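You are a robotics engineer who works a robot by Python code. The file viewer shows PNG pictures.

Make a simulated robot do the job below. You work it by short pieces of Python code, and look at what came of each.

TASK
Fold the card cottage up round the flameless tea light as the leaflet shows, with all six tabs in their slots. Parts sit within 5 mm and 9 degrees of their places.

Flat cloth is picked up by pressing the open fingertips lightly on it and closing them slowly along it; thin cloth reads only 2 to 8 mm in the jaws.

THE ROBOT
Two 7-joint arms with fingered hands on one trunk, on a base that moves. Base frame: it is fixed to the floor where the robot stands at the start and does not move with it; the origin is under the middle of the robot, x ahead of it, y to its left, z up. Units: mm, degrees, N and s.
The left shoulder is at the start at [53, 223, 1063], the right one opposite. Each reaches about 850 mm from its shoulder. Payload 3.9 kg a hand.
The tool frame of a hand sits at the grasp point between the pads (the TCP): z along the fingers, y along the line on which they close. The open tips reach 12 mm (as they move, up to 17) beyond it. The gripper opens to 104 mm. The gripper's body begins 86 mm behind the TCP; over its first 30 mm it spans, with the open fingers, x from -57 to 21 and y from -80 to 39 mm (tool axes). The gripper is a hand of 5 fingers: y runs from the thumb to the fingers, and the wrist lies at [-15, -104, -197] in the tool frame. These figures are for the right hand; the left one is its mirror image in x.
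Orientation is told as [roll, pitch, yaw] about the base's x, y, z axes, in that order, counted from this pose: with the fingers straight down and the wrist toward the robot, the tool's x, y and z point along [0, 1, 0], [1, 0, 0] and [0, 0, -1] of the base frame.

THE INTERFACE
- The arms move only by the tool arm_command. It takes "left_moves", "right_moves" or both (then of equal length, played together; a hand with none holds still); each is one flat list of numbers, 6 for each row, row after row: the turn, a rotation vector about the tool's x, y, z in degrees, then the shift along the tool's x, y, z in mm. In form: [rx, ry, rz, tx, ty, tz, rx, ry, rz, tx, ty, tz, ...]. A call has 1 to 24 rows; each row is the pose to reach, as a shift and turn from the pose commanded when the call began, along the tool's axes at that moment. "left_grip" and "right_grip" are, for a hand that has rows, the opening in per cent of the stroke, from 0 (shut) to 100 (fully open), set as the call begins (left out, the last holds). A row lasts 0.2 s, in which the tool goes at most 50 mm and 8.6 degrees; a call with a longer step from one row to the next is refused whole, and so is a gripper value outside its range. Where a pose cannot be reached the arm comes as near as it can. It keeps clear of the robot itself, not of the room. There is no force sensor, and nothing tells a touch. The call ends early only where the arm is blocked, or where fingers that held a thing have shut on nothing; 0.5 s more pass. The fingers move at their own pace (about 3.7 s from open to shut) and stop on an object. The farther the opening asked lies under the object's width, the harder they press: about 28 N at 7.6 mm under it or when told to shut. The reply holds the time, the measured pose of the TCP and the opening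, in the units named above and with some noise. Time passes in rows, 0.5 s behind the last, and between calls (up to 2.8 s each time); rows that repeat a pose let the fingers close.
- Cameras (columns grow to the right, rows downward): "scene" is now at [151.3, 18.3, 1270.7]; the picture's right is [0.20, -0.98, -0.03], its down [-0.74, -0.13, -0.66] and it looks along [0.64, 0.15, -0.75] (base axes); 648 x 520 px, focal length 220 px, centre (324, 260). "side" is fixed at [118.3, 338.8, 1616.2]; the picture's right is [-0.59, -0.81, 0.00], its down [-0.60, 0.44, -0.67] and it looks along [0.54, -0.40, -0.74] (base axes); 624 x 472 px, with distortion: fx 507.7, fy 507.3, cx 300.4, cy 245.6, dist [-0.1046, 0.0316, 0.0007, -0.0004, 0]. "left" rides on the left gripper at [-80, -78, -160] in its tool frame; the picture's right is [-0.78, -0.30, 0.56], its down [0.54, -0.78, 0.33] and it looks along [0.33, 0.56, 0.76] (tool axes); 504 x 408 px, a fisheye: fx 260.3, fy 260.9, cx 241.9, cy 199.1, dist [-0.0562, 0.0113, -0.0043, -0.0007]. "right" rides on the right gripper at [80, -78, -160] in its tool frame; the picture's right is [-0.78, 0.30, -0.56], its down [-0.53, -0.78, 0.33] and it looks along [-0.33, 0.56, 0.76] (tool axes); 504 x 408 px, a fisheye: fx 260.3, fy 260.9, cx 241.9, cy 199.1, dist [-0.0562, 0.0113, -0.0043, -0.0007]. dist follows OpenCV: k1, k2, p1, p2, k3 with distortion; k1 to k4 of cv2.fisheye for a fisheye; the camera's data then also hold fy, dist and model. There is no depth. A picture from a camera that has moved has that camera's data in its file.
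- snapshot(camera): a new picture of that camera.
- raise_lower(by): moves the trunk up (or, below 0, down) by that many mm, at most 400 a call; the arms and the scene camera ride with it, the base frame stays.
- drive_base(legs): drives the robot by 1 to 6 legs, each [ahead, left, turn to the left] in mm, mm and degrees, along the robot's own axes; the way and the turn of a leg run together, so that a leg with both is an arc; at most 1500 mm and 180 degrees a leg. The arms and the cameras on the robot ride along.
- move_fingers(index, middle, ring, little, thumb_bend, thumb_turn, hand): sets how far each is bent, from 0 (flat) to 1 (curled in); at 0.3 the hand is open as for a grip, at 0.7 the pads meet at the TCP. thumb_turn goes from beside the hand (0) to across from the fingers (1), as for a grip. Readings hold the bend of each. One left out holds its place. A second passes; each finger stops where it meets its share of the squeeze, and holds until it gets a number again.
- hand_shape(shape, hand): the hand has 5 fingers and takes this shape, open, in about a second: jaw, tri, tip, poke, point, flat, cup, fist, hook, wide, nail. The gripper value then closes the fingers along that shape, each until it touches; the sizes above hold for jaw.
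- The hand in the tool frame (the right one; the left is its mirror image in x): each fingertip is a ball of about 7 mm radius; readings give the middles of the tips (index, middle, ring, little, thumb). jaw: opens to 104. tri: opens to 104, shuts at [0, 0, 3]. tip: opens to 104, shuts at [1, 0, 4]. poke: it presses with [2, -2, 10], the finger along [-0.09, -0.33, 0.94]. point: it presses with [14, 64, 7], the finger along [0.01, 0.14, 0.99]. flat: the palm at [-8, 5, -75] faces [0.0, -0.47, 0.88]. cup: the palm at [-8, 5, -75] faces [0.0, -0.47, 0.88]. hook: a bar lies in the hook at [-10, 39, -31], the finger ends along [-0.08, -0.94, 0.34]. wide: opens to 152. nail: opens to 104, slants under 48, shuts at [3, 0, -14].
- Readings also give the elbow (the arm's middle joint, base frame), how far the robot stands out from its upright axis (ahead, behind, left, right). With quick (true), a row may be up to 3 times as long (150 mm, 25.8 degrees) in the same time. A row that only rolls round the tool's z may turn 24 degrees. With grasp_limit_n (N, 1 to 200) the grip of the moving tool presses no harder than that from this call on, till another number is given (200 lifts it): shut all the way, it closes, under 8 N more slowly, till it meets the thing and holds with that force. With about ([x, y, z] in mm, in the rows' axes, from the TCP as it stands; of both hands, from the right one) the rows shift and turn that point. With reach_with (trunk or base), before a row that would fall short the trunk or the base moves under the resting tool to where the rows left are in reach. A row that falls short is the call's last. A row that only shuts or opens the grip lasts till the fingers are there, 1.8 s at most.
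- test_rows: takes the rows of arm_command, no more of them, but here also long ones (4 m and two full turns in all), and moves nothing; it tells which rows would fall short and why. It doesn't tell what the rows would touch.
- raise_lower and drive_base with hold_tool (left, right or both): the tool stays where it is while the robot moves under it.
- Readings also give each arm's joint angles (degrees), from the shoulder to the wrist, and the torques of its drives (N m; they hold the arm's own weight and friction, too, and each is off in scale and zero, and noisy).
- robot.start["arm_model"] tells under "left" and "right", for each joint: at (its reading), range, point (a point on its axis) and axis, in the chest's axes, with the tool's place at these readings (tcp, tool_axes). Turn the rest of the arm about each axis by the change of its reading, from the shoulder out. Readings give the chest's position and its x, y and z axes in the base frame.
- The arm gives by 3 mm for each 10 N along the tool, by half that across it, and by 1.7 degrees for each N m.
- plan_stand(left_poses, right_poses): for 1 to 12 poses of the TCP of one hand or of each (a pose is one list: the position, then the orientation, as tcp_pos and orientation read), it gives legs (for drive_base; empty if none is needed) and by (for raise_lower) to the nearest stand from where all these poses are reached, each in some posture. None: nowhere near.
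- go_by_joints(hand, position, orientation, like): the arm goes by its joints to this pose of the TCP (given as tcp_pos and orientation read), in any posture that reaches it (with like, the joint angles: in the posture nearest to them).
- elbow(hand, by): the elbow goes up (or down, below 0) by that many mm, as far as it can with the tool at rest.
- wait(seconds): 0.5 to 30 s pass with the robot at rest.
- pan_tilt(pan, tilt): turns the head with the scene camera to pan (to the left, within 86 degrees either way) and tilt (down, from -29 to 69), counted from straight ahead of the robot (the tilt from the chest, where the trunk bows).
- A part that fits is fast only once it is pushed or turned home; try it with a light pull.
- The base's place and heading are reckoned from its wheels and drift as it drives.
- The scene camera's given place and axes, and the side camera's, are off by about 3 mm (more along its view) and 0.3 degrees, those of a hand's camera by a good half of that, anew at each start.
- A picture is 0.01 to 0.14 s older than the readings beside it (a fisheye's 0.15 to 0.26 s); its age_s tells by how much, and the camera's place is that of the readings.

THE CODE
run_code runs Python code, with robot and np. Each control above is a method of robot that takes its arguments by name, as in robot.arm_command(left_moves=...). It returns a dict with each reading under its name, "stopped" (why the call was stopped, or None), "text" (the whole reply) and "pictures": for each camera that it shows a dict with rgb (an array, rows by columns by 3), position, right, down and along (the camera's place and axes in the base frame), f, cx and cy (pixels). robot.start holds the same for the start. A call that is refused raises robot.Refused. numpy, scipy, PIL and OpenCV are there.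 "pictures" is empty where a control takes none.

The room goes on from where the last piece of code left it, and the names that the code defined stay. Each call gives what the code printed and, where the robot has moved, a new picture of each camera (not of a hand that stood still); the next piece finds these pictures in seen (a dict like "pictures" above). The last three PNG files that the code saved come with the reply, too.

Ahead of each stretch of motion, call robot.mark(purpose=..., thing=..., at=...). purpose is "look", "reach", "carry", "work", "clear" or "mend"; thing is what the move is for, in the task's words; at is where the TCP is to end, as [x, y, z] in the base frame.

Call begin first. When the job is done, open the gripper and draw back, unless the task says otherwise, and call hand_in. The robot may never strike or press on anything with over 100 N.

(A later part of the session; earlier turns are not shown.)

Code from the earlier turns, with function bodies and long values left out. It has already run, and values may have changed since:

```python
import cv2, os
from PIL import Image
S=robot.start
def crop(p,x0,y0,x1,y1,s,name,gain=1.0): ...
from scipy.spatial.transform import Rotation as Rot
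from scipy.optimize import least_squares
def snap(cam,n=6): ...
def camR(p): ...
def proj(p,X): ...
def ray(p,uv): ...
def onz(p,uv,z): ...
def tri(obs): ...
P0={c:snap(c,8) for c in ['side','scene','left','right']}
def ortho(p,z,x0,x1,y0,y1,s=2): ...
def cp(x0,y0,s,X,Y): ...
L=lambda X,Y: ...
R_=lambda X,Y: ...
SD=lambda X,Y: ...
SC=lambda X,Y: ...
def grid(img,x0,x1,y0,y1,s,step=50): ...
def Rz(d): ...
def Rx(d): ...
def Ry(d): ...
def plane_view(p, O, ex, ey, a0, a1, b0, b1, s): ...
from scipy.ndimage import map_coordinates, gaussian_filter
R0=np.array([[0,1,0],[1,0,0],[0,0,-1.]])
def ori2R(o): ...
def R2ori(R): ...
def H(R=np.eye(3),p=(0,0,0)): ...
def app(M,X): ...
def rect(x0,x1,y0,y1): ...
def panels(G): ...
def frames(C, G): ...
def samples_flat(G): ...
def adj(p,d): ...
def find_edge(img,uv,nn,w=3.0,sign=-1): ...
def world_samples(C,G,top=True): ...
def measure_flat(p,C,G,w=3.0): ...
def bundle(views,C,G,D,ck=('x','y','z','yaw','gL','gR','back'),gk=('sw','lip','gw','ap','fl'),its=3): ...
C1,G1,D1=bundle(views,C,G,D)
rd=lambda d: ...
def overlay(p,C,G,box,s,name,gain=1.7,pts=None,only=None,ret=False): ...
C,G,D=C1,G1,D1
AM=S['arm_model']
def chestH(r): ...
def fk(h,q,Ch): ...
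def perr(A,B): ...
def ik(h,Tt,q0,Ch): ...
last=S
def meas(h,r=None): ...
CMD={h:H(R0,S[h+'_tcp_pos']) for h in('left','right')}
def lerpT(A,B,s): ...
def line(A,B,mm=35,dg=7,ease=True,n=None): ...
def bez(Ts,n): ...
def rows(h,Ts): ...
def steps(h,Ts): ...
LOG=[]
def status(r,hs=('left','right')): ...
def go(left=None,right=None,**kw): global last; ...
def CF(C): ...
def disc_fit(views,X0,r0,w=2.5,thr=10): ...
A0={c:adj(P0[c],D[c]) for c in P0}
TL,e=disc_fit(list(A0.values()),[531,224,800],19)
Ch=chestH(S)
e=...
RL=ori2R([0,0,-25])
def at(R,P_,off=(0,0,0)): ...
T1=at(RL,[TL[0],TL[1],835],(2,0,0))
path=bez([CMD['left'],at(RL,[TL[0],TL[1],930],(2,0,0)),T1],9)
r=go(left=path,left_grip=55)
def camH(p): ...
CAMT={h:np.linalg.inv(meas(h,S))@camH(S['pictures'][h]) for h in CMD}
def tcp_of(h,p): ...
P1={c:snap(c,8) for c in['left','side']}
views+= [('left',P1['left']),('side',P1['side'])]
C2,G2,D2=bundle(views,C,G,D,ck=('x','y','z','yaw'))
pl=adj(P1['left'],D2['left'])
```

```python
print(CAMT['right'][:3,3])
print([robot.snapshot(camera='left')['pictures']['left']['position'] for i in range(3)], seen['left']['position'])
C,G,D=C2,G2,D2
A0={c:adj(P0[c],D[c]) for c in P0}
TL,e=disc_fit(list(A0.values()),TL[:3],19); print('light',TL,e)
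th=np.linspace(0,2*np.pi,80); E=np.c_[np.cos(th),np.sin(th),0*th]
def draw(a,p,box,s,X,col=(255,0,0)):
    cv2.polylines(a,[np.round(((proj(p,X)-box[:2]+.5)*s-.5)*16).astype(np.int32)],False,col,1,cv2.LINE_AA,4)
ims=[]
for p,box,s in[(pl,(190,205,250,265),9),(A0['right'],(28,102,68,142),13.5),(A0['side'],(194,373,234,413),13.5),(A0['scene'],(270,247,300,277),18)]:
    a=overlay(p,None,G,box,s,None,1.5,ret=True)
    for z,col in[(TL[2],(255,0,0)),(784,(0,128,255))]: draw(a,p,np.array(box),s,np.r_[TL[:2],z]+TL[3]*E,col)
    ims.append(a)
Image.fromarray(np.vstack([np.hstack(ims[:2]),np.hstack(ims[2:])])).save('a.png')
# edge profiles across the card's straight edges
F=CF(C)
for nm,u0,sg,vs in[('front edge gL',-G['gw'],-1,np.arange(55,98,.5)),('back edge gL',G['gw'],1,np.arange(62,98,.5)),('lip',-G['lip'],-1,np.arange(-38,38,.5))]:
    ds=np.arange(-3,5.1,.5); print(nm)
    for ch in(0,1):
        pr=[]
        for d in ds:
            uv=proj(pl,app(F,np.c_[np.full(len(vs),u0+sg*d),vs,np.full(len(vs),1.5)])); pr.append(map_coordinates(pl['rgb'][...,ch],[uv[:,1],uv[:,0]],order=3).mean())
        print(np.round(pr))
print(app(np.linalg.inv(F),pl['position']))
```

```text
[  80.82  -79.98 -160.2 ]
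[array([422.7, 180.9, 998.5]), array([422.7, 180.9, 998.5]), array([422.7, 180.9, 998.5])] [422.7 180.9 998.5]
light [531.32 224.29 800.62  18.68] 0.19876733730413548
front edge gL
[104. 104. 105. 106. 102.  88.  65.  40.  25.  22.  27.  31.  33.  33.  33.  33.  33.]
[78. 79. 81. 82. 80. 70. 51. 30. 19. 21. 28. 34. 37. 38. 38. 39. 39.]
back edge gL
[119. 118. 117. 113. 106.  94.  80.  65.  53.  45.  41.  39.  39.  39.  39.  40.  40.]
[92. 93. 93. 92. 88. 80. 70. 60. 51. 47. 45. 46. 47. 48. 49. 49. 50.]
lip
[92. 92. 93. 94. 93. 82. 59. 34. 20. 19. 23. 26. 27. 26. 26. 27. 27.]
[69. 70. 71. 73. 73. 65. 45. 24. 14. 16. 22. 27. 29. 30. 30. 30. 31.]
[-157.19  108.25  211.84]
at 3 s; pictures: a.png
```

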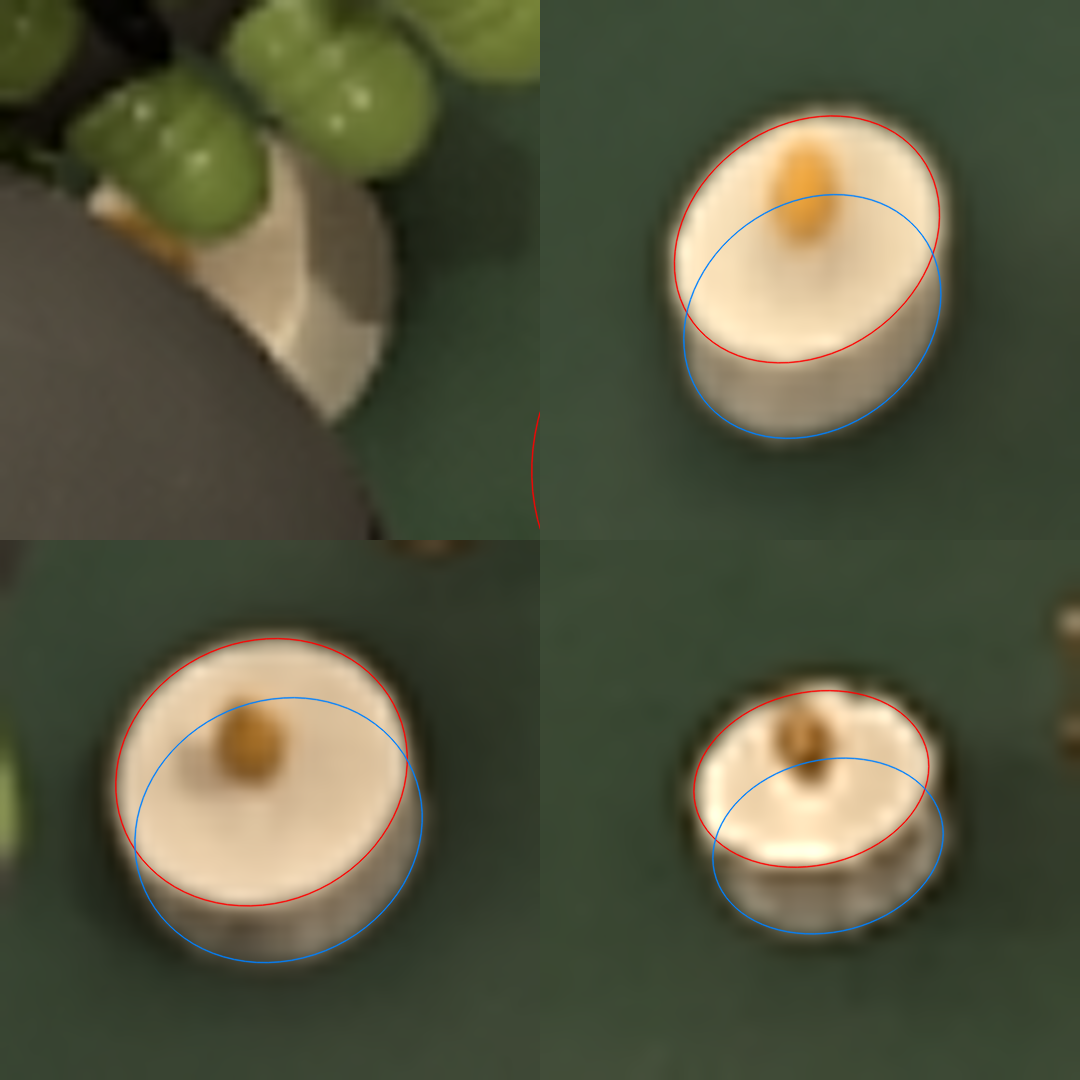

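```python
P1['scene']=snap('scene',6)
A1={c:adj(P1[c],D[c]) for c in P1}
print('flame',onz(pl,cp(190,205,9,150,235),808), 'rim',onz(pl,cp(190,205,9,306,290),800.6),'foot',onz(pl,cp(190,205,9,396,290),784))
a=overlay(A0['scene'],None,G,(215,195,345,295),7,None,2,ret=True); b=overlay(A1['scene'],None,G,(215,195,345,295),7,None,2,ret=True)
Image.fromarray(np.vstack([a,b])).save('a.png')
a=overlay(A0['side'],None,G,(0,215,365,472),2.5,None,2,ret=True); b=overlay(A1['side'],None,G,(0,215,365,472),2.5,None,2,ret=True)
Image.fromarray(np.vstack([a,b])).save('b.png')
print(r['text'])
```

```text
flame [599.04 247.28 808.  ] rim [582.03 240.7  800.6 ] foot [584.48 237.79 784.  ]
time: 2.9
left_tcp_pos: [527.0, 219.2, 838.2]
left_orientation: [0.0, 0.0, -25.0]
left_opening: 56.5
left_shape: jaw
left_bend: [0.48, 0.48, 0.48, 0.48, 0.48, 1.0]
left_fingertips: [[-5.8, 35.3, 4.3], [10.6, 35.4, 4.5], [27.2, 34.9, -0.1], [41.7, 38.8, -13.6], [0.5, -36.5, 2.9]]
left_joint angles: [55.4, 49.1, -37.8, 111.5, 56.9, -78.8, 18.9]
left_joint torques: [14.7, 5.17, 6.03, 2.79, -0.18, 0.65, -0.03]
left_elbow: [227.7, 462.5, 920.2]
right_tcp_pos: [433.5, -66.7, 1006.9]
right_orientation: [-0.1, 0.1, 0.0]
right_opening: 103.7
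right_shape: jaw
right_bend: [0.3, 0.3, 0.3, 0.3, 0.3, 0.97]
right_fingertips: [[5.2, 57.9, 3.3], [-10.9, 59.0, 3.9], [-28.5, 59.4, 0.2], [-43.5, 56.5, -18.8], [0.8, -59.3, 1.5]]
right_joint angles: [101.7, 27.8, -63.3, 122.6, -111.7, 112.6, -96.7]
right_joint torques: [11.12, -0.71, 5.0, -1.0, -0.79, 0.05, 0.12]
right_elbow: [351.1, -361.5, 1087.3]
left joints allow a turn about the tool's z of: [180.0, -150.0]
trunk travel left (down, up): [-186.0, 205.0]
robot x, y, heading: [0.5, -2.3, -0.0]
stands out: [599.0, 420.0, 544.0, 432.0]
chest position: [15.0, 1.3, 1068.3]
chest axes: [[0.9883, -0.0001, -0.1528], [0.0, 1.0, -0.0008], [0.1528, 0.0008, 0.9883]]
head pan, tilt: [11.6, 40.4]
at 3 s; pictures: a.png, b.png
```

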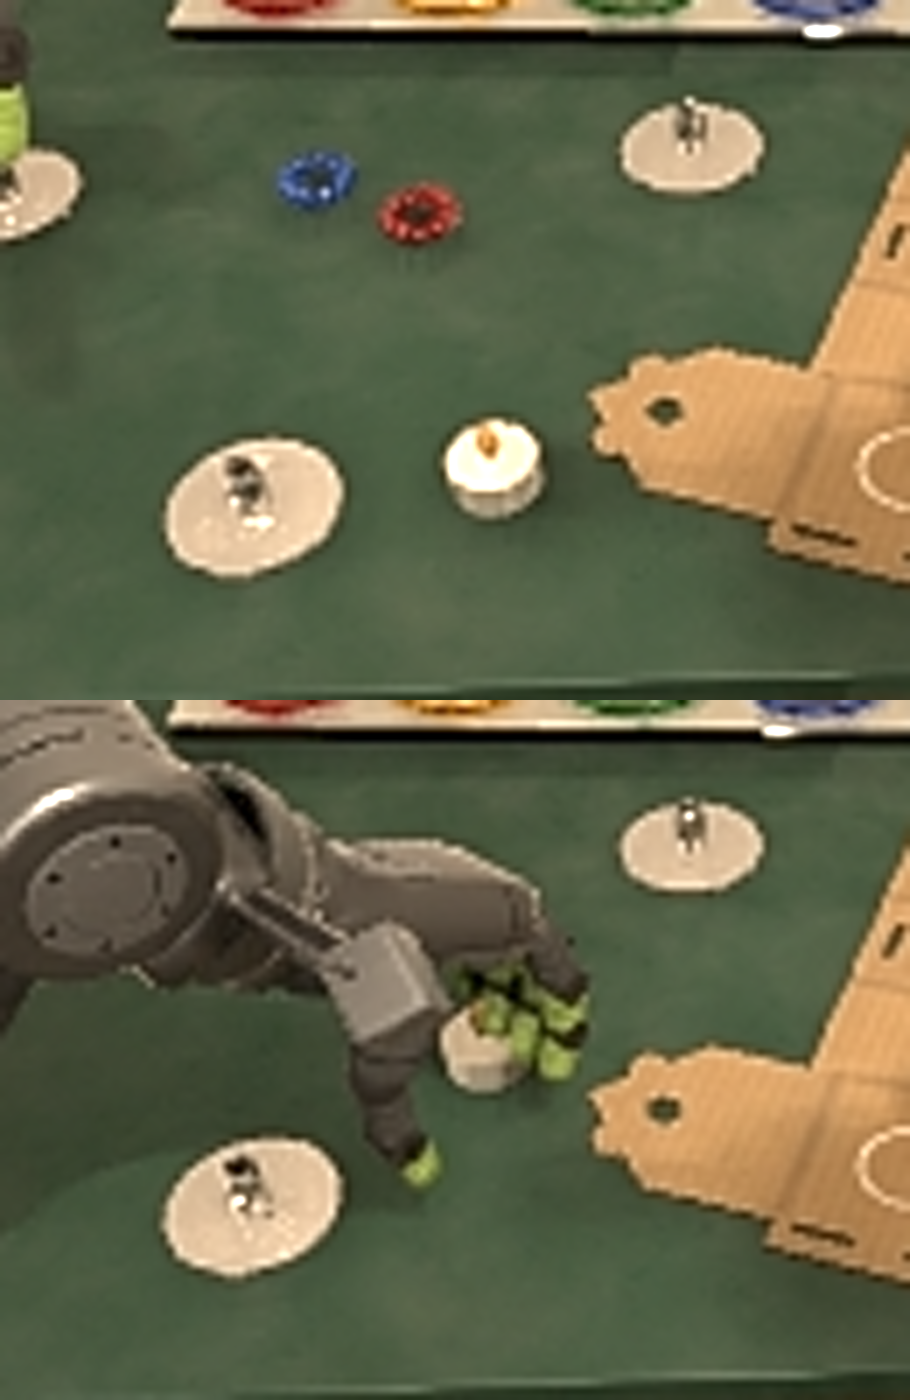

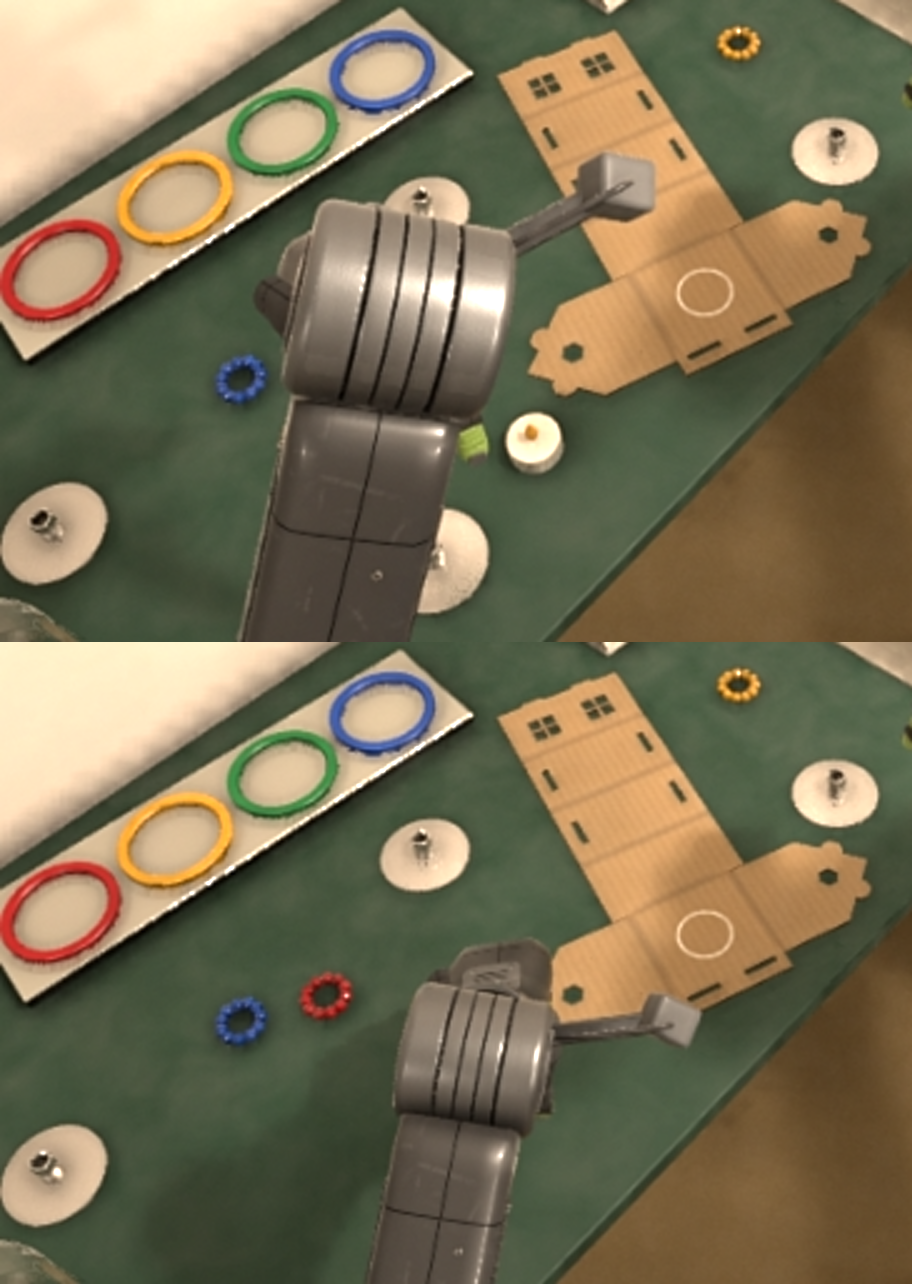

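```python
LP=np.array([599.5,246.5])
off=np.array([1.5,2.5,-3.2])
T2=at(RL,np.r_[LP,818]+off,(2,0,0)); Tm=at(RL,np.r_[LP,842]+off,(2,0,0))
path=bez([CMD['left'],Tm,T2],5); print(steps('left',path))
robot.mark(purpose='reach',thing='flameless tea light',at=[599.5,246.5,797.])
r=go(left=path)
P2={c:snap(c,4) for c in['left','scene']}
pl=adj(P2['left'],D['left']); print('tcp by cam',tcp_of('left',P2['left'])[:3,3],perr(tcp_of('left',P2['left']),CMD['left']))
box=(190,160,330,320)
a=overlay(pl,C,G,box,6,None,2,ret=True)
for z,col in[(800.6,(255,0,0)),(784,(0,128,255))]: draw(a,pl,np.array(box),6,np.r_[LP,z]+19*E,col)
Image.fromarray(a).save('a.png')
```

```text
(5, np.float64(25.8), np.float64(0.0))
t 4.1 stopped None
left tcp [599.6, 246.0, 816.9] [0.0, 0.1, -25.0] err [-0.55 -1.19  2.1   0.04  0.09 -0.  ] open 56.5
   q [59.7, 43.3, -39.2, 92.6, 57.6, -73.7, 6.3] tau [16.8, 5.34, 6.22, 3.09, -0.01, 0.81, -0.11]
   bend [0.48, 0.48, 0.48, 0.48, 0.48, 1.0] tips [[-5.8, 35.3, 4.3], [10.6, 35.4, 4.5], [27.2, 34.9, -0.1], [41.7, 38.8, -13.6], [0.5, -36.5, 2.9]]
right tcp [433.5, -66.6, 1007.0] [-0.1, 0.1, 0.0] err [ 0.2 -0.3  0.1 -0.1  0.1  0. ] open 103.7
   q [101.7, 27.8, -63.3, 122.7, -111.6, 112.7, -96.6] tau [11.32, -0.94, 5.14, -1.04, -0.81, 0.03, 0.1]
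   bend [0.3, 0.3, 0.3, 0.3, 0.3, 0.97] tips [[5.2, 57.9, 3.3], [-10.9, 59.0, 3.9], [-28.5, 59.4, 0.2], [-43.5, 56.5, -18.8], [0.8, -59.3, 1.5]]
tcp by cam [599.71 246.12 816.34] [-0.45 -1.06  1.54  0.08 -0.05 -0.08]
at 4 s; pictures: scene, left, side, a.png
```

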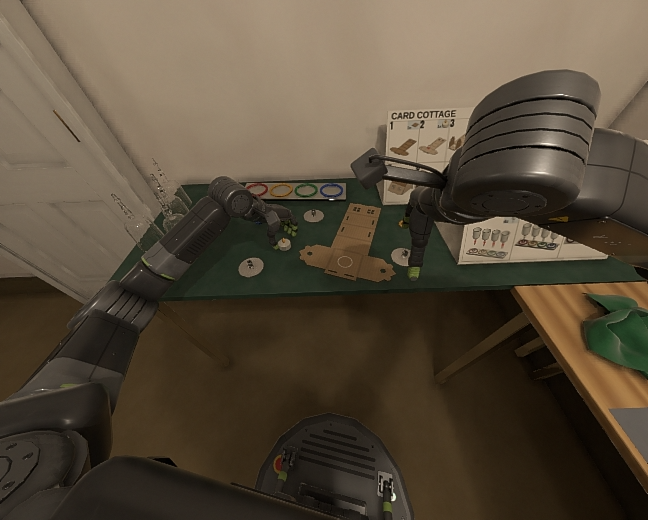

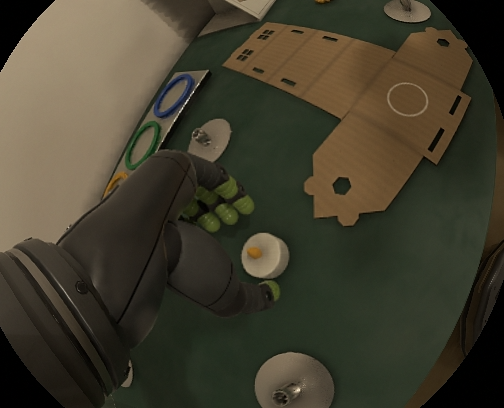

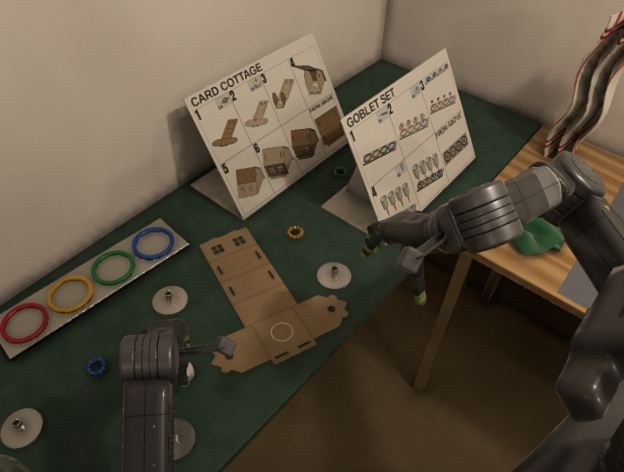

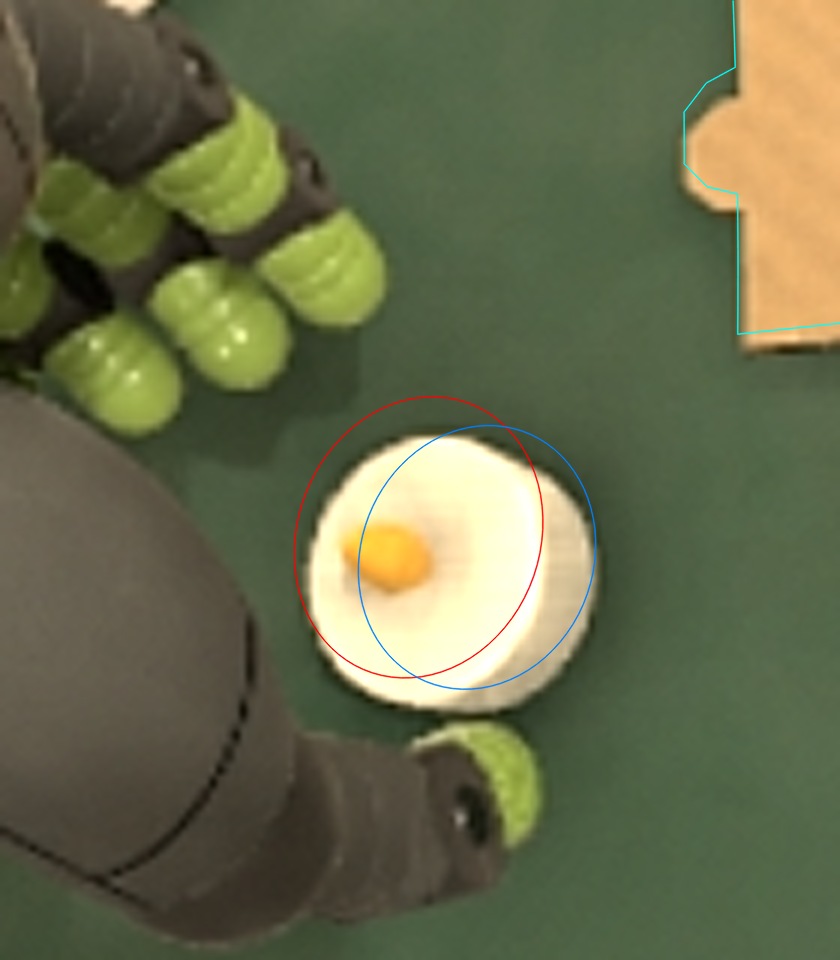

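```python
views+=[('left',P2['left'])]
C2,G2,D2=bundle(views,C,G,D,ck=('x','y','z','yaw'))
print(rd(C2),rd(G2),rd(D2))
def locate(p,C,G,w=4):
    # camera pose from the flat card alone
    d=np.zeros(6)
    for it in range(3):
        m,nn,ok=measure_flat(adj(p,d),C,G,w); X,_=world_samples(C,G)
        s=least_squares(lambda d:((proj(adj(p,d),X)-m)*nn).sum(1)[ok],d,loss='soft_l1',f_scale=.3); d=s.x
    return d,np.sqrt(np.mean(s.fun**2))
for c,p in views: 
    if c=='left': print(locate(p,C,G))
for Dd,Cc in((locate(P2['left'],C,G)[0],C),):
    pl=adj(P2['left'],Dd)
    X0=onz(pl,cp(190,160,6,427,570),800.6)
    x,e=disc_fit([pl,adj(P2['scene'],D['scene'])],X0,18.7); print(X0,x,e)
    print('light in tool',app(np.linalg.inv(tcp_of('left',P2['left'])),x[:3]))
```

```text
n [210, 216, 218, 218, 214, 190, 178] rms px 0.22898970427319637
sd [1.81 1.37 2.83 0.11]
{'x': 569.45, 'y': 54.66, 'z': 780.14, 'yaw': -7.23, 'gL': 0.0, 'gR': 0.0, 'back': 0.0, 'r1': 0.0, 'r2': 0.0, 'front': 0.0} {'a': 44.0, 'b': 44.2, 'hw': 60.0, 'rl': 62.3, 'sw': 58.23, 'lip': 57.17, 'gw': 43.01, 'ap': 103.24, 'fl': 62.29, 't': 3.0, 'hh': 65.3} {'side': array([ 0.46,  1.9 , -0.64, -0.15,  0.05,  0.01]), 'scene': array([ 1.13,  0.4 , -5.59,  0.05, -0.05,  0.13]), 'left': array([-2.12,  0.99,  3.53,  0.  , -0.07, -0.01]), 'right': array([ 1.93, -0.02,  1.6 ,  0.12, -0.05,  0.13])}
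(array([-1.94,  1.67,  3.14, -0.07, -0.15, -0.04]), np.float64(0.08180264477912308))
(array([-1.4 ,  1.01,  2.44, -0.03, -0.1 , -0.04]), np.float64(0.11136719562929889))
(array([-4.13, -1.2 , -4.48, -0.08, -0.1 ,  0.03]), np.float64(0.12105802616797813))
[597.18 249.36 800.6 ] [598.69 249.86 799.68  18.65] 0.4695338485563947
light in tool [ 2.92 -2.51 16.67]
at 4 s; pictures: none, as the robot has not moved
```

```python
views.pop()
print(P2['left']['position'],P2['left']['age_s'],seen['left']['position'],locate(dict(seen['left']),C,G))
P2={c:snap(c,4) for c in['left','scene']}
print(P2['left']['position'],locate(P2['left'],C,G))
print('tcp by cam',tcp_of('left',P2['left'])[:3,3],perr(tcp_of('left',P2['left']),CMD['left']))
```

```text
[493.9 206.7 976.7] 0.211 [493.9 206.7 976.7] (array([-4.1 , -1.18, -4.46, -0.09, -0.1 ,  0.04]), np.float64(0.11812237559623896))
[493.9 206.7 976.7] (array([-4.13, -1.2 , -4.49, -0.08, -0.1 ,  0.03]), np.float64(0.12376238741616637))
tcp by cam [599.71 246.12 816.34] [-0.45 -1.06  1.54  0.08 -0.05 -0.08]
at 4 s; pictures: none, as the robot has not moved
```

```python
def ez(s): 
    # gentle start, very soft end
    s=np.asarray(s,float); return 0.5*(s**3-2*s**2+s)+(3*s**2-2*s**3)
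def bez(Ts,n):
    out=[]
    for s in ez(np.arange(1,n+1)/n):
        L_=list(Ts)
        while len(L_)>1: L_=[lerpT(L_[i],L_[i+1],s) for i in range(len(L_)-1)]
        out.append(L_[0])
    return out
LP=np.array([597.3,249.4]); off=np.array([0.6,1.2,-2.0])
T3=at(RL,np.r_[LP,797.5]+off,(2,0,0))
r=go(left=bez([CMD['left'],T3],3))
r=go(left=[T3]*2,left_grip=25,grasp_limit_n=7)
```

```text
t 5.2 stopped None
left tcp [594.5, 248.3, 797.8] [0.0, 0.0, -25.0] err [-2.55 -0.49  2.3   0.    0.    0.  ] open 56.5
   q [57.1, 43.7, -39.3, 92.8, 56.7, -71.3, 6.1] tau [16.85, 4.79, 5.71, 3.66, -0.15, 0.63, -0.01]
   bend [0.48, 0.48, 0.48, 0.48, 0.48, 1.0] tips [[-5.8, 35.3, 4.3], [10.6, 35.4, 4.5], [27.2, 34.9, -0.1], [41.7, 38.8, -13.6], [0.5, -36.5, 2.9]]
right tcp [433.5, -66.6, 1007.0] [-0.1, 0.1, 0.0] err [ 0.2 -0.3  0.1 -0.1  0.1  0. ] open 103.7
   q [101.7, 27.8, -63.3, 122.7, -111.6, 112.6, -96.7] tau [11.23, -0.48, 5.07, -1.01, -0.82, 0.04, 0.13]
   bend [0.3, 0.3, 0.3, 0.3, 0.3, 0.97] tips [[5.2, 57.9, 3.3], [-10.9, 59.0, 3.9], [-28.5, 59.4, 0.2], [-43.5, 56.5, -18.8], [0.8, -59.3, 1.5]]
t 6.5 stopped None
left tcp [594.6, 247.8, 798.2] [0.0, 0.0, -25.0] err [-2.45 -0.99  2.7   0.    0.    0.  ] open 31.8
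   q [57.2, 43.7, -39.3, 92.8, 56.7, -71.3, 6.1] tau [16.38, 4.97, 5.87, 3.55, -0.04, 0.71, -0.06]
   bend [0.59, 0.57, 0.62, 0.63, 0.57, 1.0] tips [[-5.6, 21.5, 4.4], [11.1, 23.8, 4.0], [27.2, 18.2, 0.1], [42.7, 18.7, -13.2], [-0.3, -23.7, 1.9]]
right tcp [433.5, -66.6, 1006.9] [-0.1, 0.1, 0.0] err [ 0.2 -0.3  0.  -0.1  0.1  0. ] open 103.7
   q [101.7, 27.8, -63.3, 122.7, -111.6, 112.6, -96.7] tau [11.2, -0.75, 4.93, -1.13, -0.81, 0.05, 0.12]
   bend [0.3, 0.3, 0.3, 0.3, 0.3, 0.97] tips [[5.2, 57.9, 3.3], [-10.9, 59.0, 3.9], [-28.5, 59.4, 0.2], [-43.5, 56.5, -18.8], [0.8, -59.3, 1.5]]
at 6 s; pictures: scene, left, side
```

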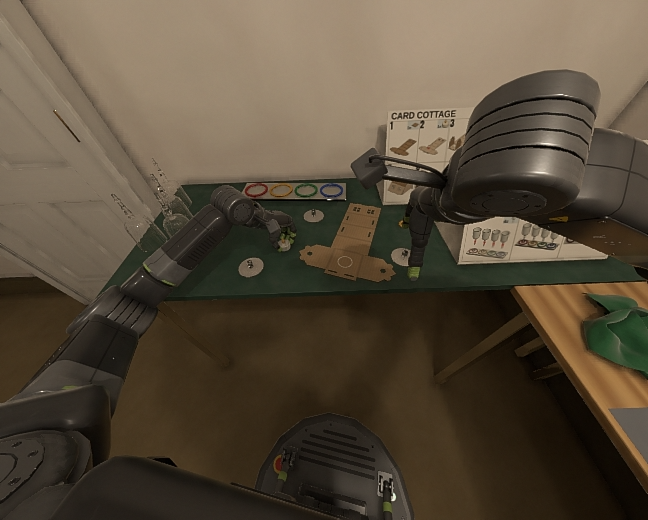

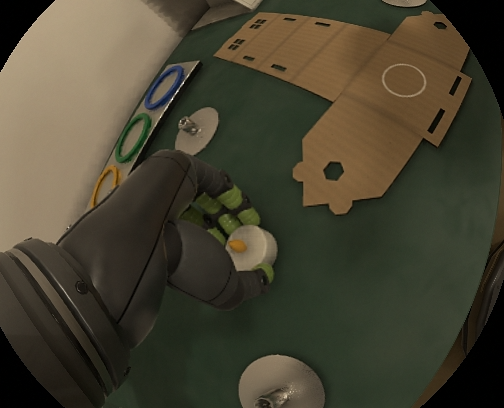

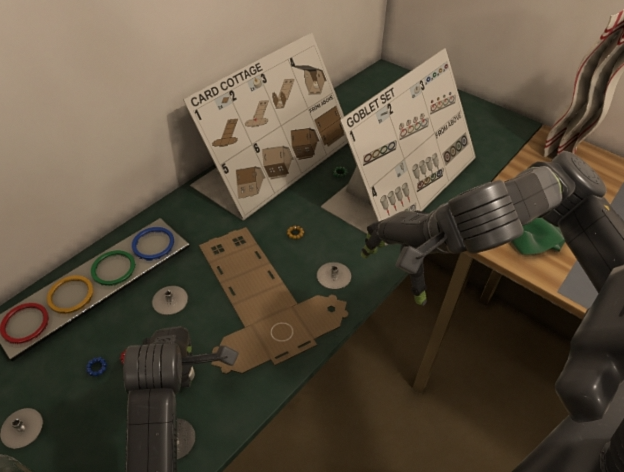

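```python
P3={'left':snap('left',4)}
d,e=locate(P3['left'],C,G); print(d,e); pl=adj(P3['left'],d)
print('tcp by cam',perr(tcp_of('left',P3['left']),CMD['left']))
views+=[('left',P3['left'])]
C2,G2,D2=bundle(views,C,G,D,ck=('x','y','z','yaw')); print(rd(C2),rd(G2),rd(D2))
box=(190,150,360,310)
a=overlay(pl,C,G,box,6,None,1.8,ret=True,pts=app(tcp_of('left',P3['left']),last['left_fingertips']))
for z,col in[(800.6,(255,0,0)),(784,(0,128,255))]: draw(a,pl,np.array(box),6,np.r_[LP,z]+19*E,col)
Image.fromarray(a).save('a.png')
F=frames(C,G)['gL']
Image.fromarray(grid(plane_view(pl,app(F,[0,0,1.5]),F[:3,0],F[:3,1],40,110,-55,55,10)*1.7,40,110,-55,55,10,10)).save('b.png')
```

```text
[ 0.03  0.57 -0.26 -0.03 -0.18  0.18] 0.3750718418546105
tcp by cam [ 1.5  -0.34  3.33  0.17 -0.22 -0.15]
n [210, 216, 218, 218, 216, 190, 199] rms px 0.13573515993589244
sd [1.41 1.13 2.24 0.11]
{'x': 570.32, 'y': 54.13, 'z': 781.38, 'yaw': -7.27, 'gL': 0.0, 'gR': 0.0, 'back': 0.0, 'r1': 0.0, 'r2': 0.0, 'front': 0.0} {'a': 44.0, 'b': 44.2, 'hw': 60.0, 'rl': 62.3, 'sw': 58.08, 'lip': 57.12, 'gw': 42.98, 'ap': 102.94, 'fl': 62.02, 't': 3.0, 'hh': 65.3} {'side': array([ 1.07,  1.59,  1.1 , -0.2 ,  0.08, -0.05]), 'scene': array([ 1.29, -0.31, -4.3 , -0.  , -0.11,  0.12]), 'left': array([-1.02,  0.14,  3.88, -0.02, -0.04,  0.02]), 'right': array([ 2.47, -0.59,  2.01,  0.1 , -0.09,  0.08])}
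at 6 s; pictures: a.png, b.png
```

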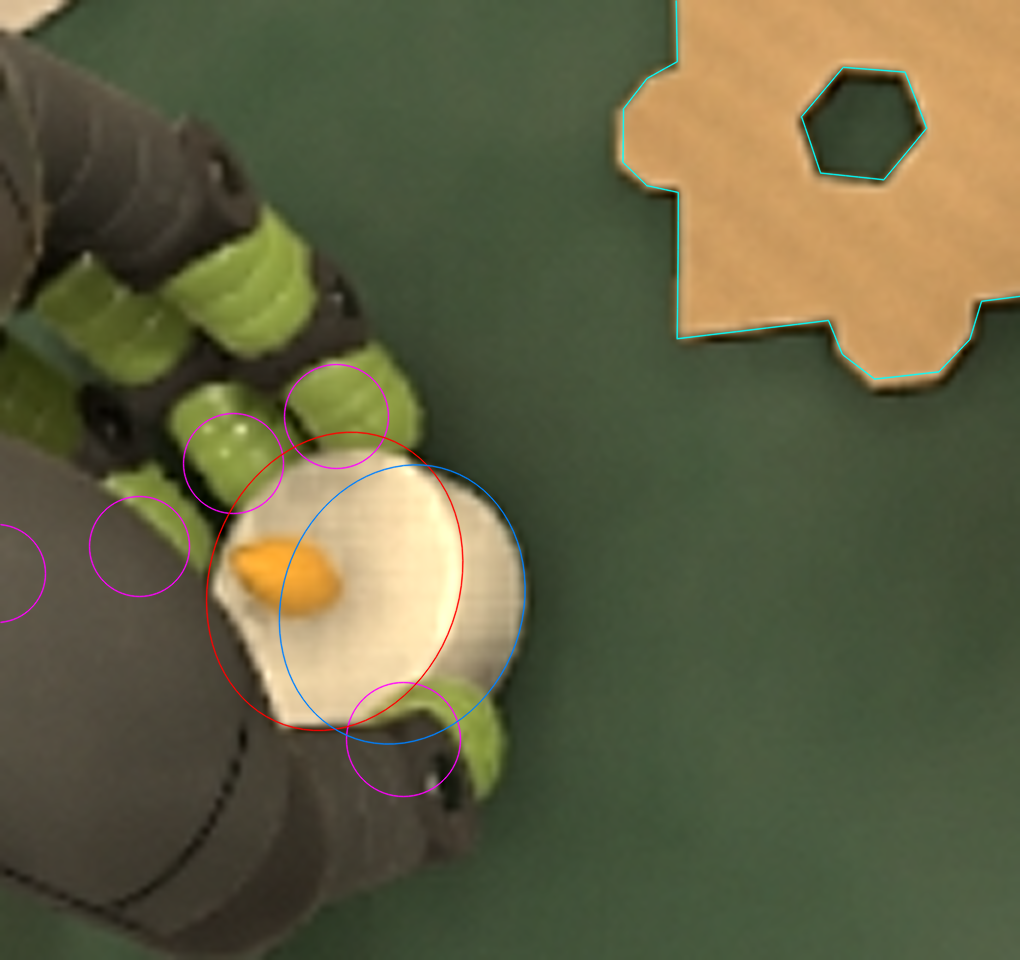

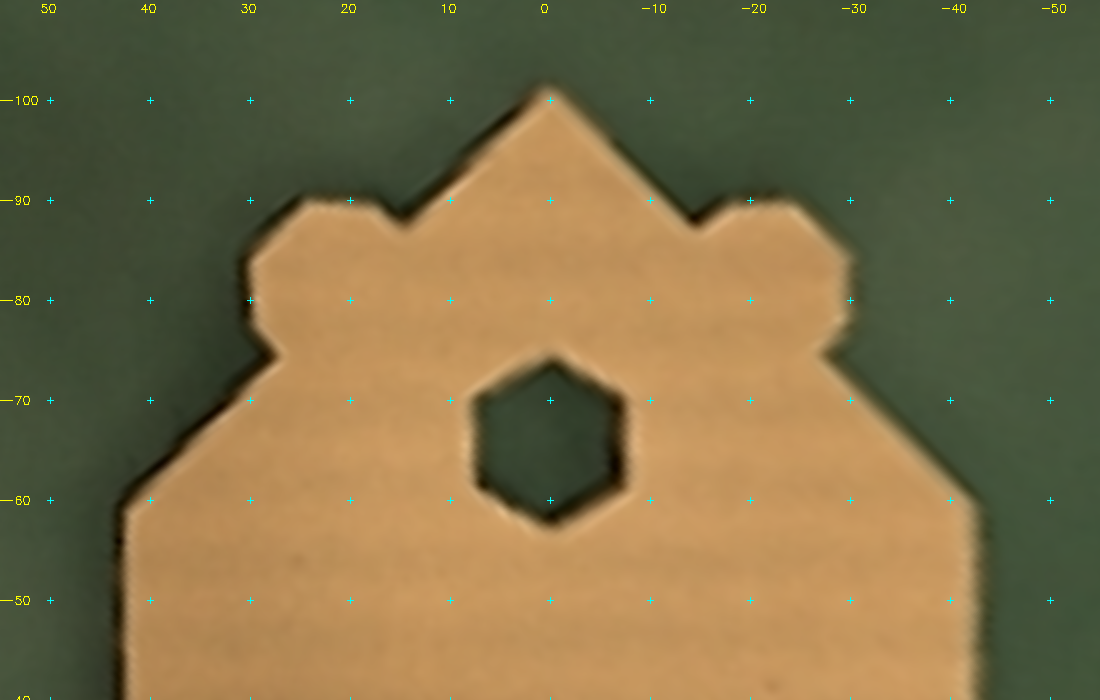

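```python
def locate(p,C,G,w=4,d=None):
    d=np.zeros(6) if d is None else d
    for w_ in (w+2,w,2.5,2):
        m,nn,ok=measure_flat(adj(p,d),C,G,w_); X,_=world_samples(C,G)
        s=least_squares(lambda d:((proj(adj(p,d),X)-m)*nn).sum(1)[ok],d,loss='cauchy' if w_<3 else 'soft_l1',f_scale=.3); d=s.x
    return d,np.sqrt(np.mean(s.fun**2)),ok.sum()
recs=[(P0['left'],S,H(R0,S['left_tcp_pos'])),(P1['left'],LOG[0][0],LOG[0][1]['left']),(P2['left'],LOG[1][0],LOG[1][1]['left']),(P3['left'],LOG[3][0],LOG[3][1]['left'])]
for p,rr,cm in recs:
    d,e,n=locate(p,C,G)
    Tc=camH(adj(p,d))@np.linalg.inv(CAMT['left'])
    print(d,round(e,2),n,'\n  card',perr(Tc,cm),'\n  given',perr(tcp_of('left',p),cm),'\n  read',perr(meas('left',rr),cm),'\n  fk',perr(fk('left',rr['left_joint angles'],chestH(rr))[0],cm))
```

```text
[-1.97  1.63  3.12 -0.07 -0.15 -0.04] 0.08 218 
  card [ 1.09  2.95 -2.05 -0.12  0.04 -0.12] 
  given [-0.  0.  0.  0.  0. -0.] 
  read [0. 0. 0. 0. 0. 0.] 
  fk [-3.68 -0.03  2.37  0.01 -0.07  0.03]
[-1.42  1.04  2.44 -0.03 -0.1  -0.04] 0.11 215 
  card [ 0.66 -0.56  1.76  0.02 -0.09 -0.11] 
  given [-1.12 -2.12  3.33  0.06 -0.15 -0.03] 
  read [-2.91 -3.28  3.2   0.    0.    0.  ] 
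  fk [-5.19 -2.65  4.62  0.04 -0.09  0.04]
[-4.13 -1.19 -4.48 -0.09 -0.1   0.04] 0.12 214 
  card [-0.34 -0.39  7.51 -0.04 -0.02 -0.13] 
  given [-0.45 -1.06  1.54  0.08 -0.05 -0.08] 
  read [-0.55 -1.19  2.1   0.04  0.09 -0.  ] 
  fk [-2.2  -1.81  4.19  0.14 -0.07 -0.07]
[ 0.12  0.51 -0.3  -0.01 -0.15  0.17] 0.14 199 
  card [ 0.65 -0.42  3.   -0.02 -0.12 -0.08] 
  given [ 1.5  -0.34  3.33  0.17 -0.22 -0.15] 
  read [-2.45 -0.99  2.7   0.    0.    0.  ] 
  fk [-2.18 -1.84  4.39  0.09 -0.18 -0.  ]
at 6 s; pictures: none, as the robot has not moved
```

```python
pl=adj(P3['left'],locate(P3['left'],C,G)[0])
def foot_fit(p,c0,z,rad=18.9,w=3,arc=(170,290)):
    x=np.array(c0,float); th=np.radians(np.linspace(*arc,30)); E=np.c_[np.cos(th),np.sin(th),0*th]
    for it in range(3):
        f=lambda x,r_=rad:proj(p,np.r_[x,z]+r_*E)
        uv=f(x); tt=np.gradient(uv,axis=0); tt/=np.linalg.norm(tt,axis=1)[:,None]; nn=np.c_[tt[:,1],-tt[:,0]]; nn*=np.sign(((f(x,rad+1)-uv)*nn).sum(1))[:,None]
        s,g,ok=find_edge(p['rgb'][...,2].astype(float),uv,nn,w); m=uv+s[:,None]*nn
        s=least_squares(lambda x:((f(x)-m)*nn).sum(1)[ok],x,loss='cauchy',f_scale=.3); x=s.x
    return x
rim=[(385,452),(340,449),(290,466),(250,508),(218,575),(458,540),(455,610),(430,672)]
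Q=onz(pl,[cp(190,150,6,*q) for q in rim],800.6)
s=least_squares(lambda x:np.linalg.norm(Q[:,:2]-x[:2],axis=1)-x[2],[597,249,19]); print(s.x,s.fun,foot_fit(pl,s.x[:2],784))
LP=s.x[:2]; LinCam=app(np.linalg.inv(camH(pl)),np.r_[LP,784])
dl=np.array([C['x']-LP[0],C['y']-LP[1],0])
def sh(T_,d): M=T_.copy(); M[:3,3]+=np.array(d,float); return M
A=CMD['left'].copy(); B=sh(A,dl+[0,0,9])
path=bez([A,sh(A,[0,0,45]),sh(B,[0,0,35]),B],10); print(steps('left',path))
robot.mark(purpose='carry',thing='flameless tea light',at=[float(x) for x in B[:3,3]-[0,0,5]])
r=go(left=path)
P4={'left':snap('left',3)}
d,e,n=locate(P4['left'],C,G); pl=adj(P4['left'],d); print(d,e,n,'foot of light',app(camH(pl),LinCam)-[C['x'],C['y'],C['z']+1.5])
overlay(pl,C,G,(180,150,350,330),6,'a.png',1.7)
```

```text
[595.92 249.86  18.08] [ 0.09 -0.06  0.15 -0.3   0.15  0.09 -0.21  0.09] [596.53 250.42]
(10, np.float64(40.6), np.float64(0.0))
t 9.6 stopped None
left tcp [565.7, 53.5, 807.2] [0.1, 0.1, -25.0] err [-2.18 -0.79  2.7   0.13  0.05 -0.  ] open 29.5
   q [62.6, 23.2, -51.1, 98.8, 38.9, -81.8, 29.4] tau [17.02, 1.23, 5.65, 4.2, -0.33, 0.7, -0.09]
   bend [0.59, 0.58, 0.63, 0.63, 0.58, 1.0] tips [[-5.6, 21.5, 4.4], [11.5, 22.9, 3.8], [27.5, 16.6, 0.0], [42.7, 18.7, -13.2], [-1.0, -23.8, 3.1]]
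right tcp [431.8, -67.1, 1007.2] [-0.1, 0.1, 0.0] err [-1.5 -0.8  0.3 -0.1  0.1  0. ] open 103.7
   q [101.7, 27.8, -63.3, 122.7, -111.6, 112.6, -96.6] tau [11.29, -0.64, 5.06, -1.14, -0.81, 0.04, 0.12]
   bend [0.3, 0.3, 0.3, 0.3, 0.3, 0.97] tips [[5.2, 57.9, 3.3], [-10.9, 59.0, 3.9], [-28.5, 59.4, 0.2], [-43.5, 56.5, -18.8], [0.8, -59.3, 1.5]]
[-1.59 -1.53 -0.62 -0.04  0.06 -0.02] 0.09209562991194602 163 foot of light [0.27 1.31 6.33]
at 10 s; pictures: scene, left, side, a.png
```

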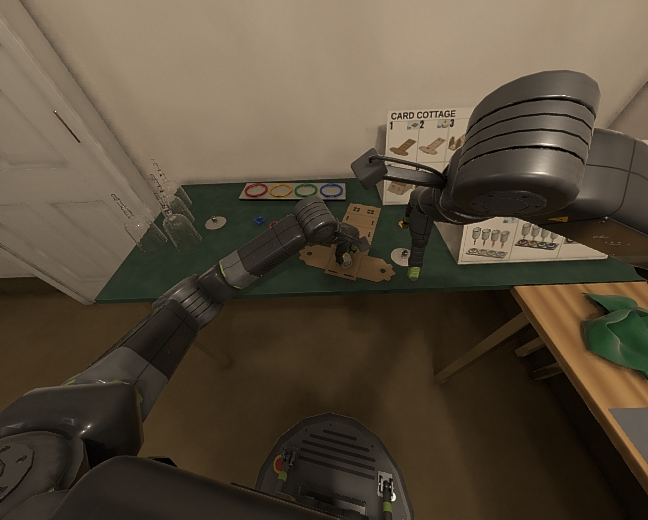

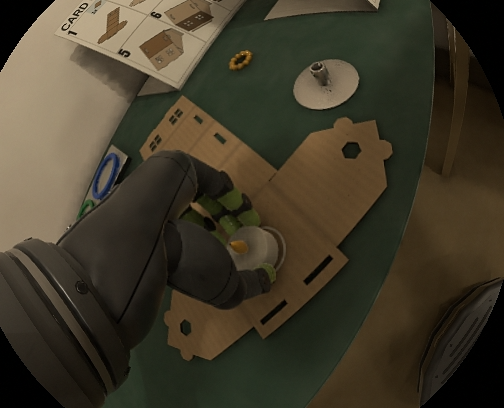

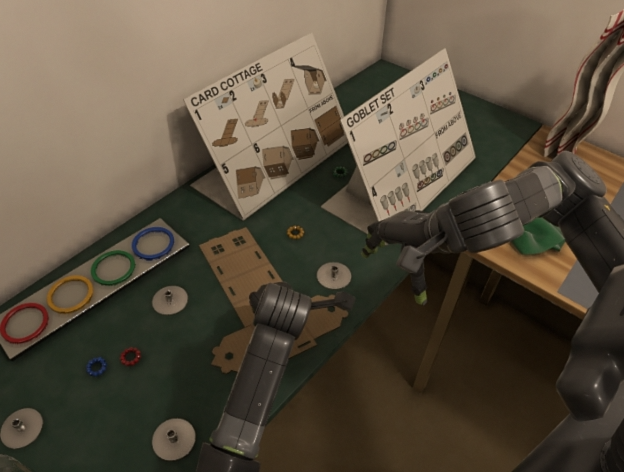

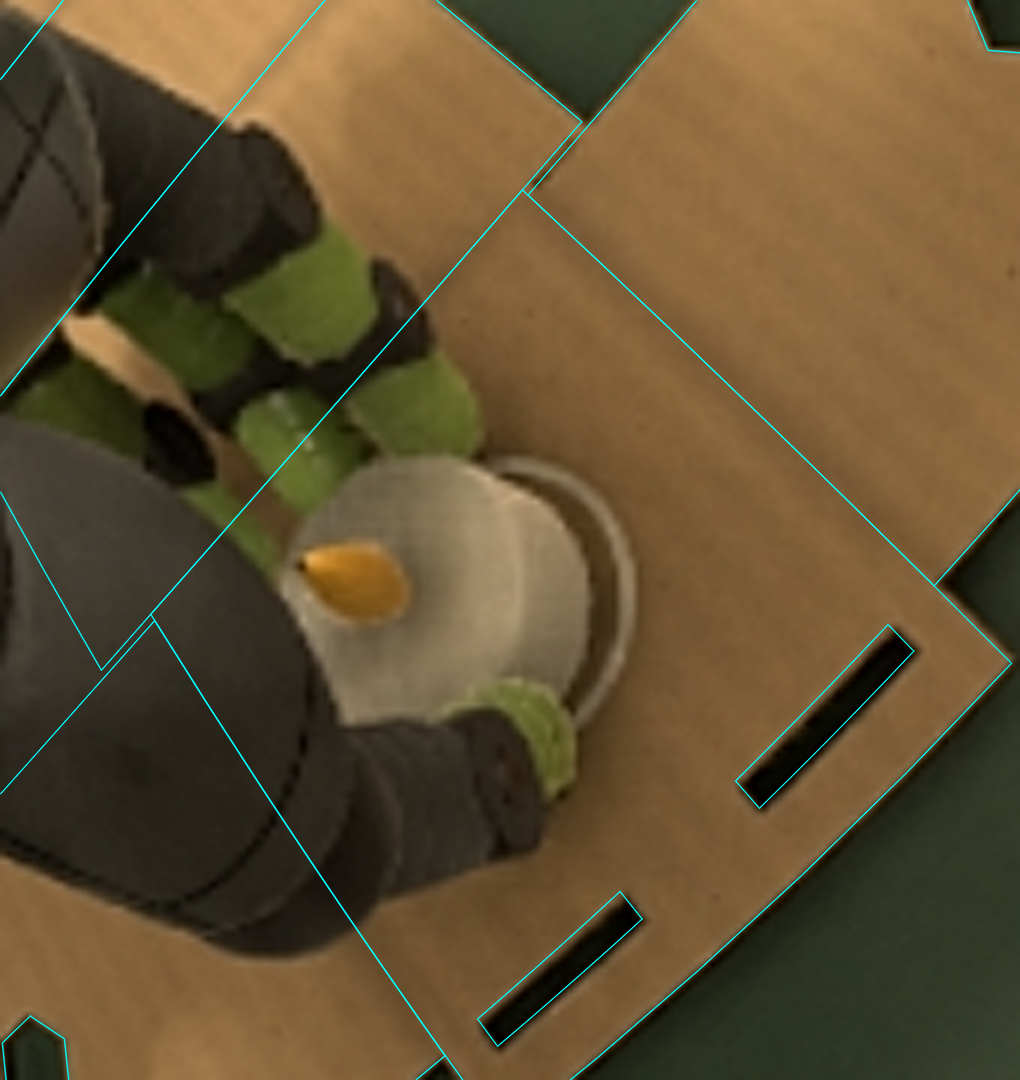

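```python
B=sh(CMD['left'],[-.5,-1.5,-7.0])
r=go(left=bez([CMD['left'],B],3))
F=CF(C); Rc=F[:3,:3]
def cR(o): return Rc@ori2R(o)          # orientation told in the card's frame
def cP(u,v,z): return app(CF(C),[u,v,z])
POKE={'left':np.array([-2,-2,3.]),'right':np.array([2,-2,3.])}   # middle of the tip ball
Rh=cR([0,-38,-30])
Hpre=at(Rh,cP(-62,12,42),POKE['left'])
robot.mark(purpose='clear',thing='flameless tea light',at=[float(x) for x in Hpre[:3,3]])
r=go(left=[B],left_grip=52)
path=bez([B,sh(B,[0,0,60]),sh(lerpT(B,Hpre,.5),[0,0,45]),Hpre],10); print(steps('left',path))
print(robot.test_rows(left_moves=rows('left',path))['text'])
Fi=np.linalg.inv(F)
for T_ in path: print(app(Fi@T_,r['left_fingertips'])[[0,1,4]].round().tolist())
print(ik('left',Hpre,np.array(r['left_joint angles']),chestH(r)))
```

```text
t 10.7 stopped None
left tcp [565.6, 51.8, 799.8] [0.1, -0.1, -25.0] err [-1.78 -0.99  2.3   0.05 -0.13  0.  ] open 29.8
   q [61.9, 23.0, -51.5, 98.6, 38.2, -81.1, 29.5] tau [15.68, 0.91, 3.94, 3.13, -0.06, 0.2, -0.08]
   bend [0.6, 0.58, 0.63, 0.63, 0.58, 1.0] tips [[-5.6, 21.5, 4.4], [11.5, 22.9, 3.8], [27.5, 16.6, 0.0], [42.7, 18.7, -13.2], [-1.7, -22.8, 3.3]]
right tcp [431.6, -67.0, 1007.2] [-0.1, 0.1, 0.0] err [-1.7 -0.7  0.3 -0.1  0.1  0. ] open 103.7
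   q [101.7, 27.8, -63.3, 122.7, -111.7, 112.6, -96.7] tau [10.91, -0.49, 4.89, -1.32, -0.83, -0.02, 0.08]
   bend [0.3, 0.3, 0.3, 0.3, 0.3, 0.97] tips [[5.2, 57.9, 3.3], [-10.9, 59.0, 3.9], [-28.5, 59.4, 0.2], [-43.5, 56.5, -18.8], [0.8, -59.3, 1.5]]
t 12.0 stopped None
left tcp [565.3, 51.5, 797.0] [0.1, 0.0, -25.0] err [-2.08 -1.29 -0.5   0.09 -0.04 -0.  ] open 51.3
   q [61.8, 23.1, -51.5, 98.6, 38.2, -81.0, 29.5] tau [17.38, 1.19, 5.38, 3.89, -0.34, 0.63, -0.05]
   bend [0.5, 0.49, 0.49, 0.49, 0.51, 1.0] tips [[-6.2, 33.0, 3.9], [11.2, 33.7, 4.0], [27.0, 33.6, 0.3], [41.9, 37.7, -12.0], [-0.1, -34.9, 3.1]]
right tcp [431.7, -67.1, 1007.3] [-0.1, 0.1, 0.0] err [-1.6 -0.8  0.4 -0.1  0.1  0. ] open 103.7
   q [101.7, 27.8, -63.3, 122.7, -111.6, 112.6, -96.6] tau [11.05, -0.92, 4.93, -1.02, -0.8, 0.04, 0.13]
   bend [0.3, 0.3, 0.3, 0.3, 0.3, 0.97] tips [[5.2, 57.9, 3.3], [-10.9, 59.0, 3.9], [-28.5, 59.4, 0.2], [-43.5, 56.5, -18.8], [0.8, -59.3, 1.5]]
(10, np.float64(14.1), np.float64(6.9))
every row is in reach
left fingertips at the last pose, as now bent (base frame): [[525.0, 54.0, 849.0], [536.0, 67.0, 850.0], [543.0, 81.0, 853.0], [549.0, 97.0, 865.0], [485.0, 92.0, 808.0]]
[[30.0, -18.0, 20.0], [36.0, -2.0, 20.0], [-33.0, 8.0, 20.0]]
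[[28.0, -18.0, 35.0], [34.0, -2.0, 35.0], [-35.0, 9.0, 34.0]]
[[23.0, -17.0, 49.0], [30.0, -1.0, 49.0], [-39.0, 11.0, 45.0]]
[[15.0, -16.0, 61.0], [22.0, -0.0, 60.0], [-45.0, 13.0, 51.0]]
[[5.0, -14.0, 68.0], [12.0, 1.0, 68.0], [-54.0, 16.0, 51.0]]
[[-7.0, -12.0, 71.0], [1.0, 3.0, 71.0], [-62.0, 19.0, 47.0]]
[[-19.0, -10.0, 70.0], [-11.0, 5.0, 70.0], [-71.0, 22.0, 39.0]]
[[-30.0, -8.0, 67.0], [-21.0, 7.0, 67.0], [-77.0, 25.0, 31.0]]
[[-37.0, -6.0, 64.0], [-28.0, 9.0, 64.0], [-82.0, 26.0, 24.0]]
[[-40.0, -6.0, 63.0], [-31.0, 9.0, 63.0], [-83.0, 27.0, 22.0]]
(array([ 32.1 ,  42.77, -38.71, 123.99,  24.34, -36.54,  25.86]), np.float64(0.0009763039428730992))
at 12 s; pictures: scene, left, side
```

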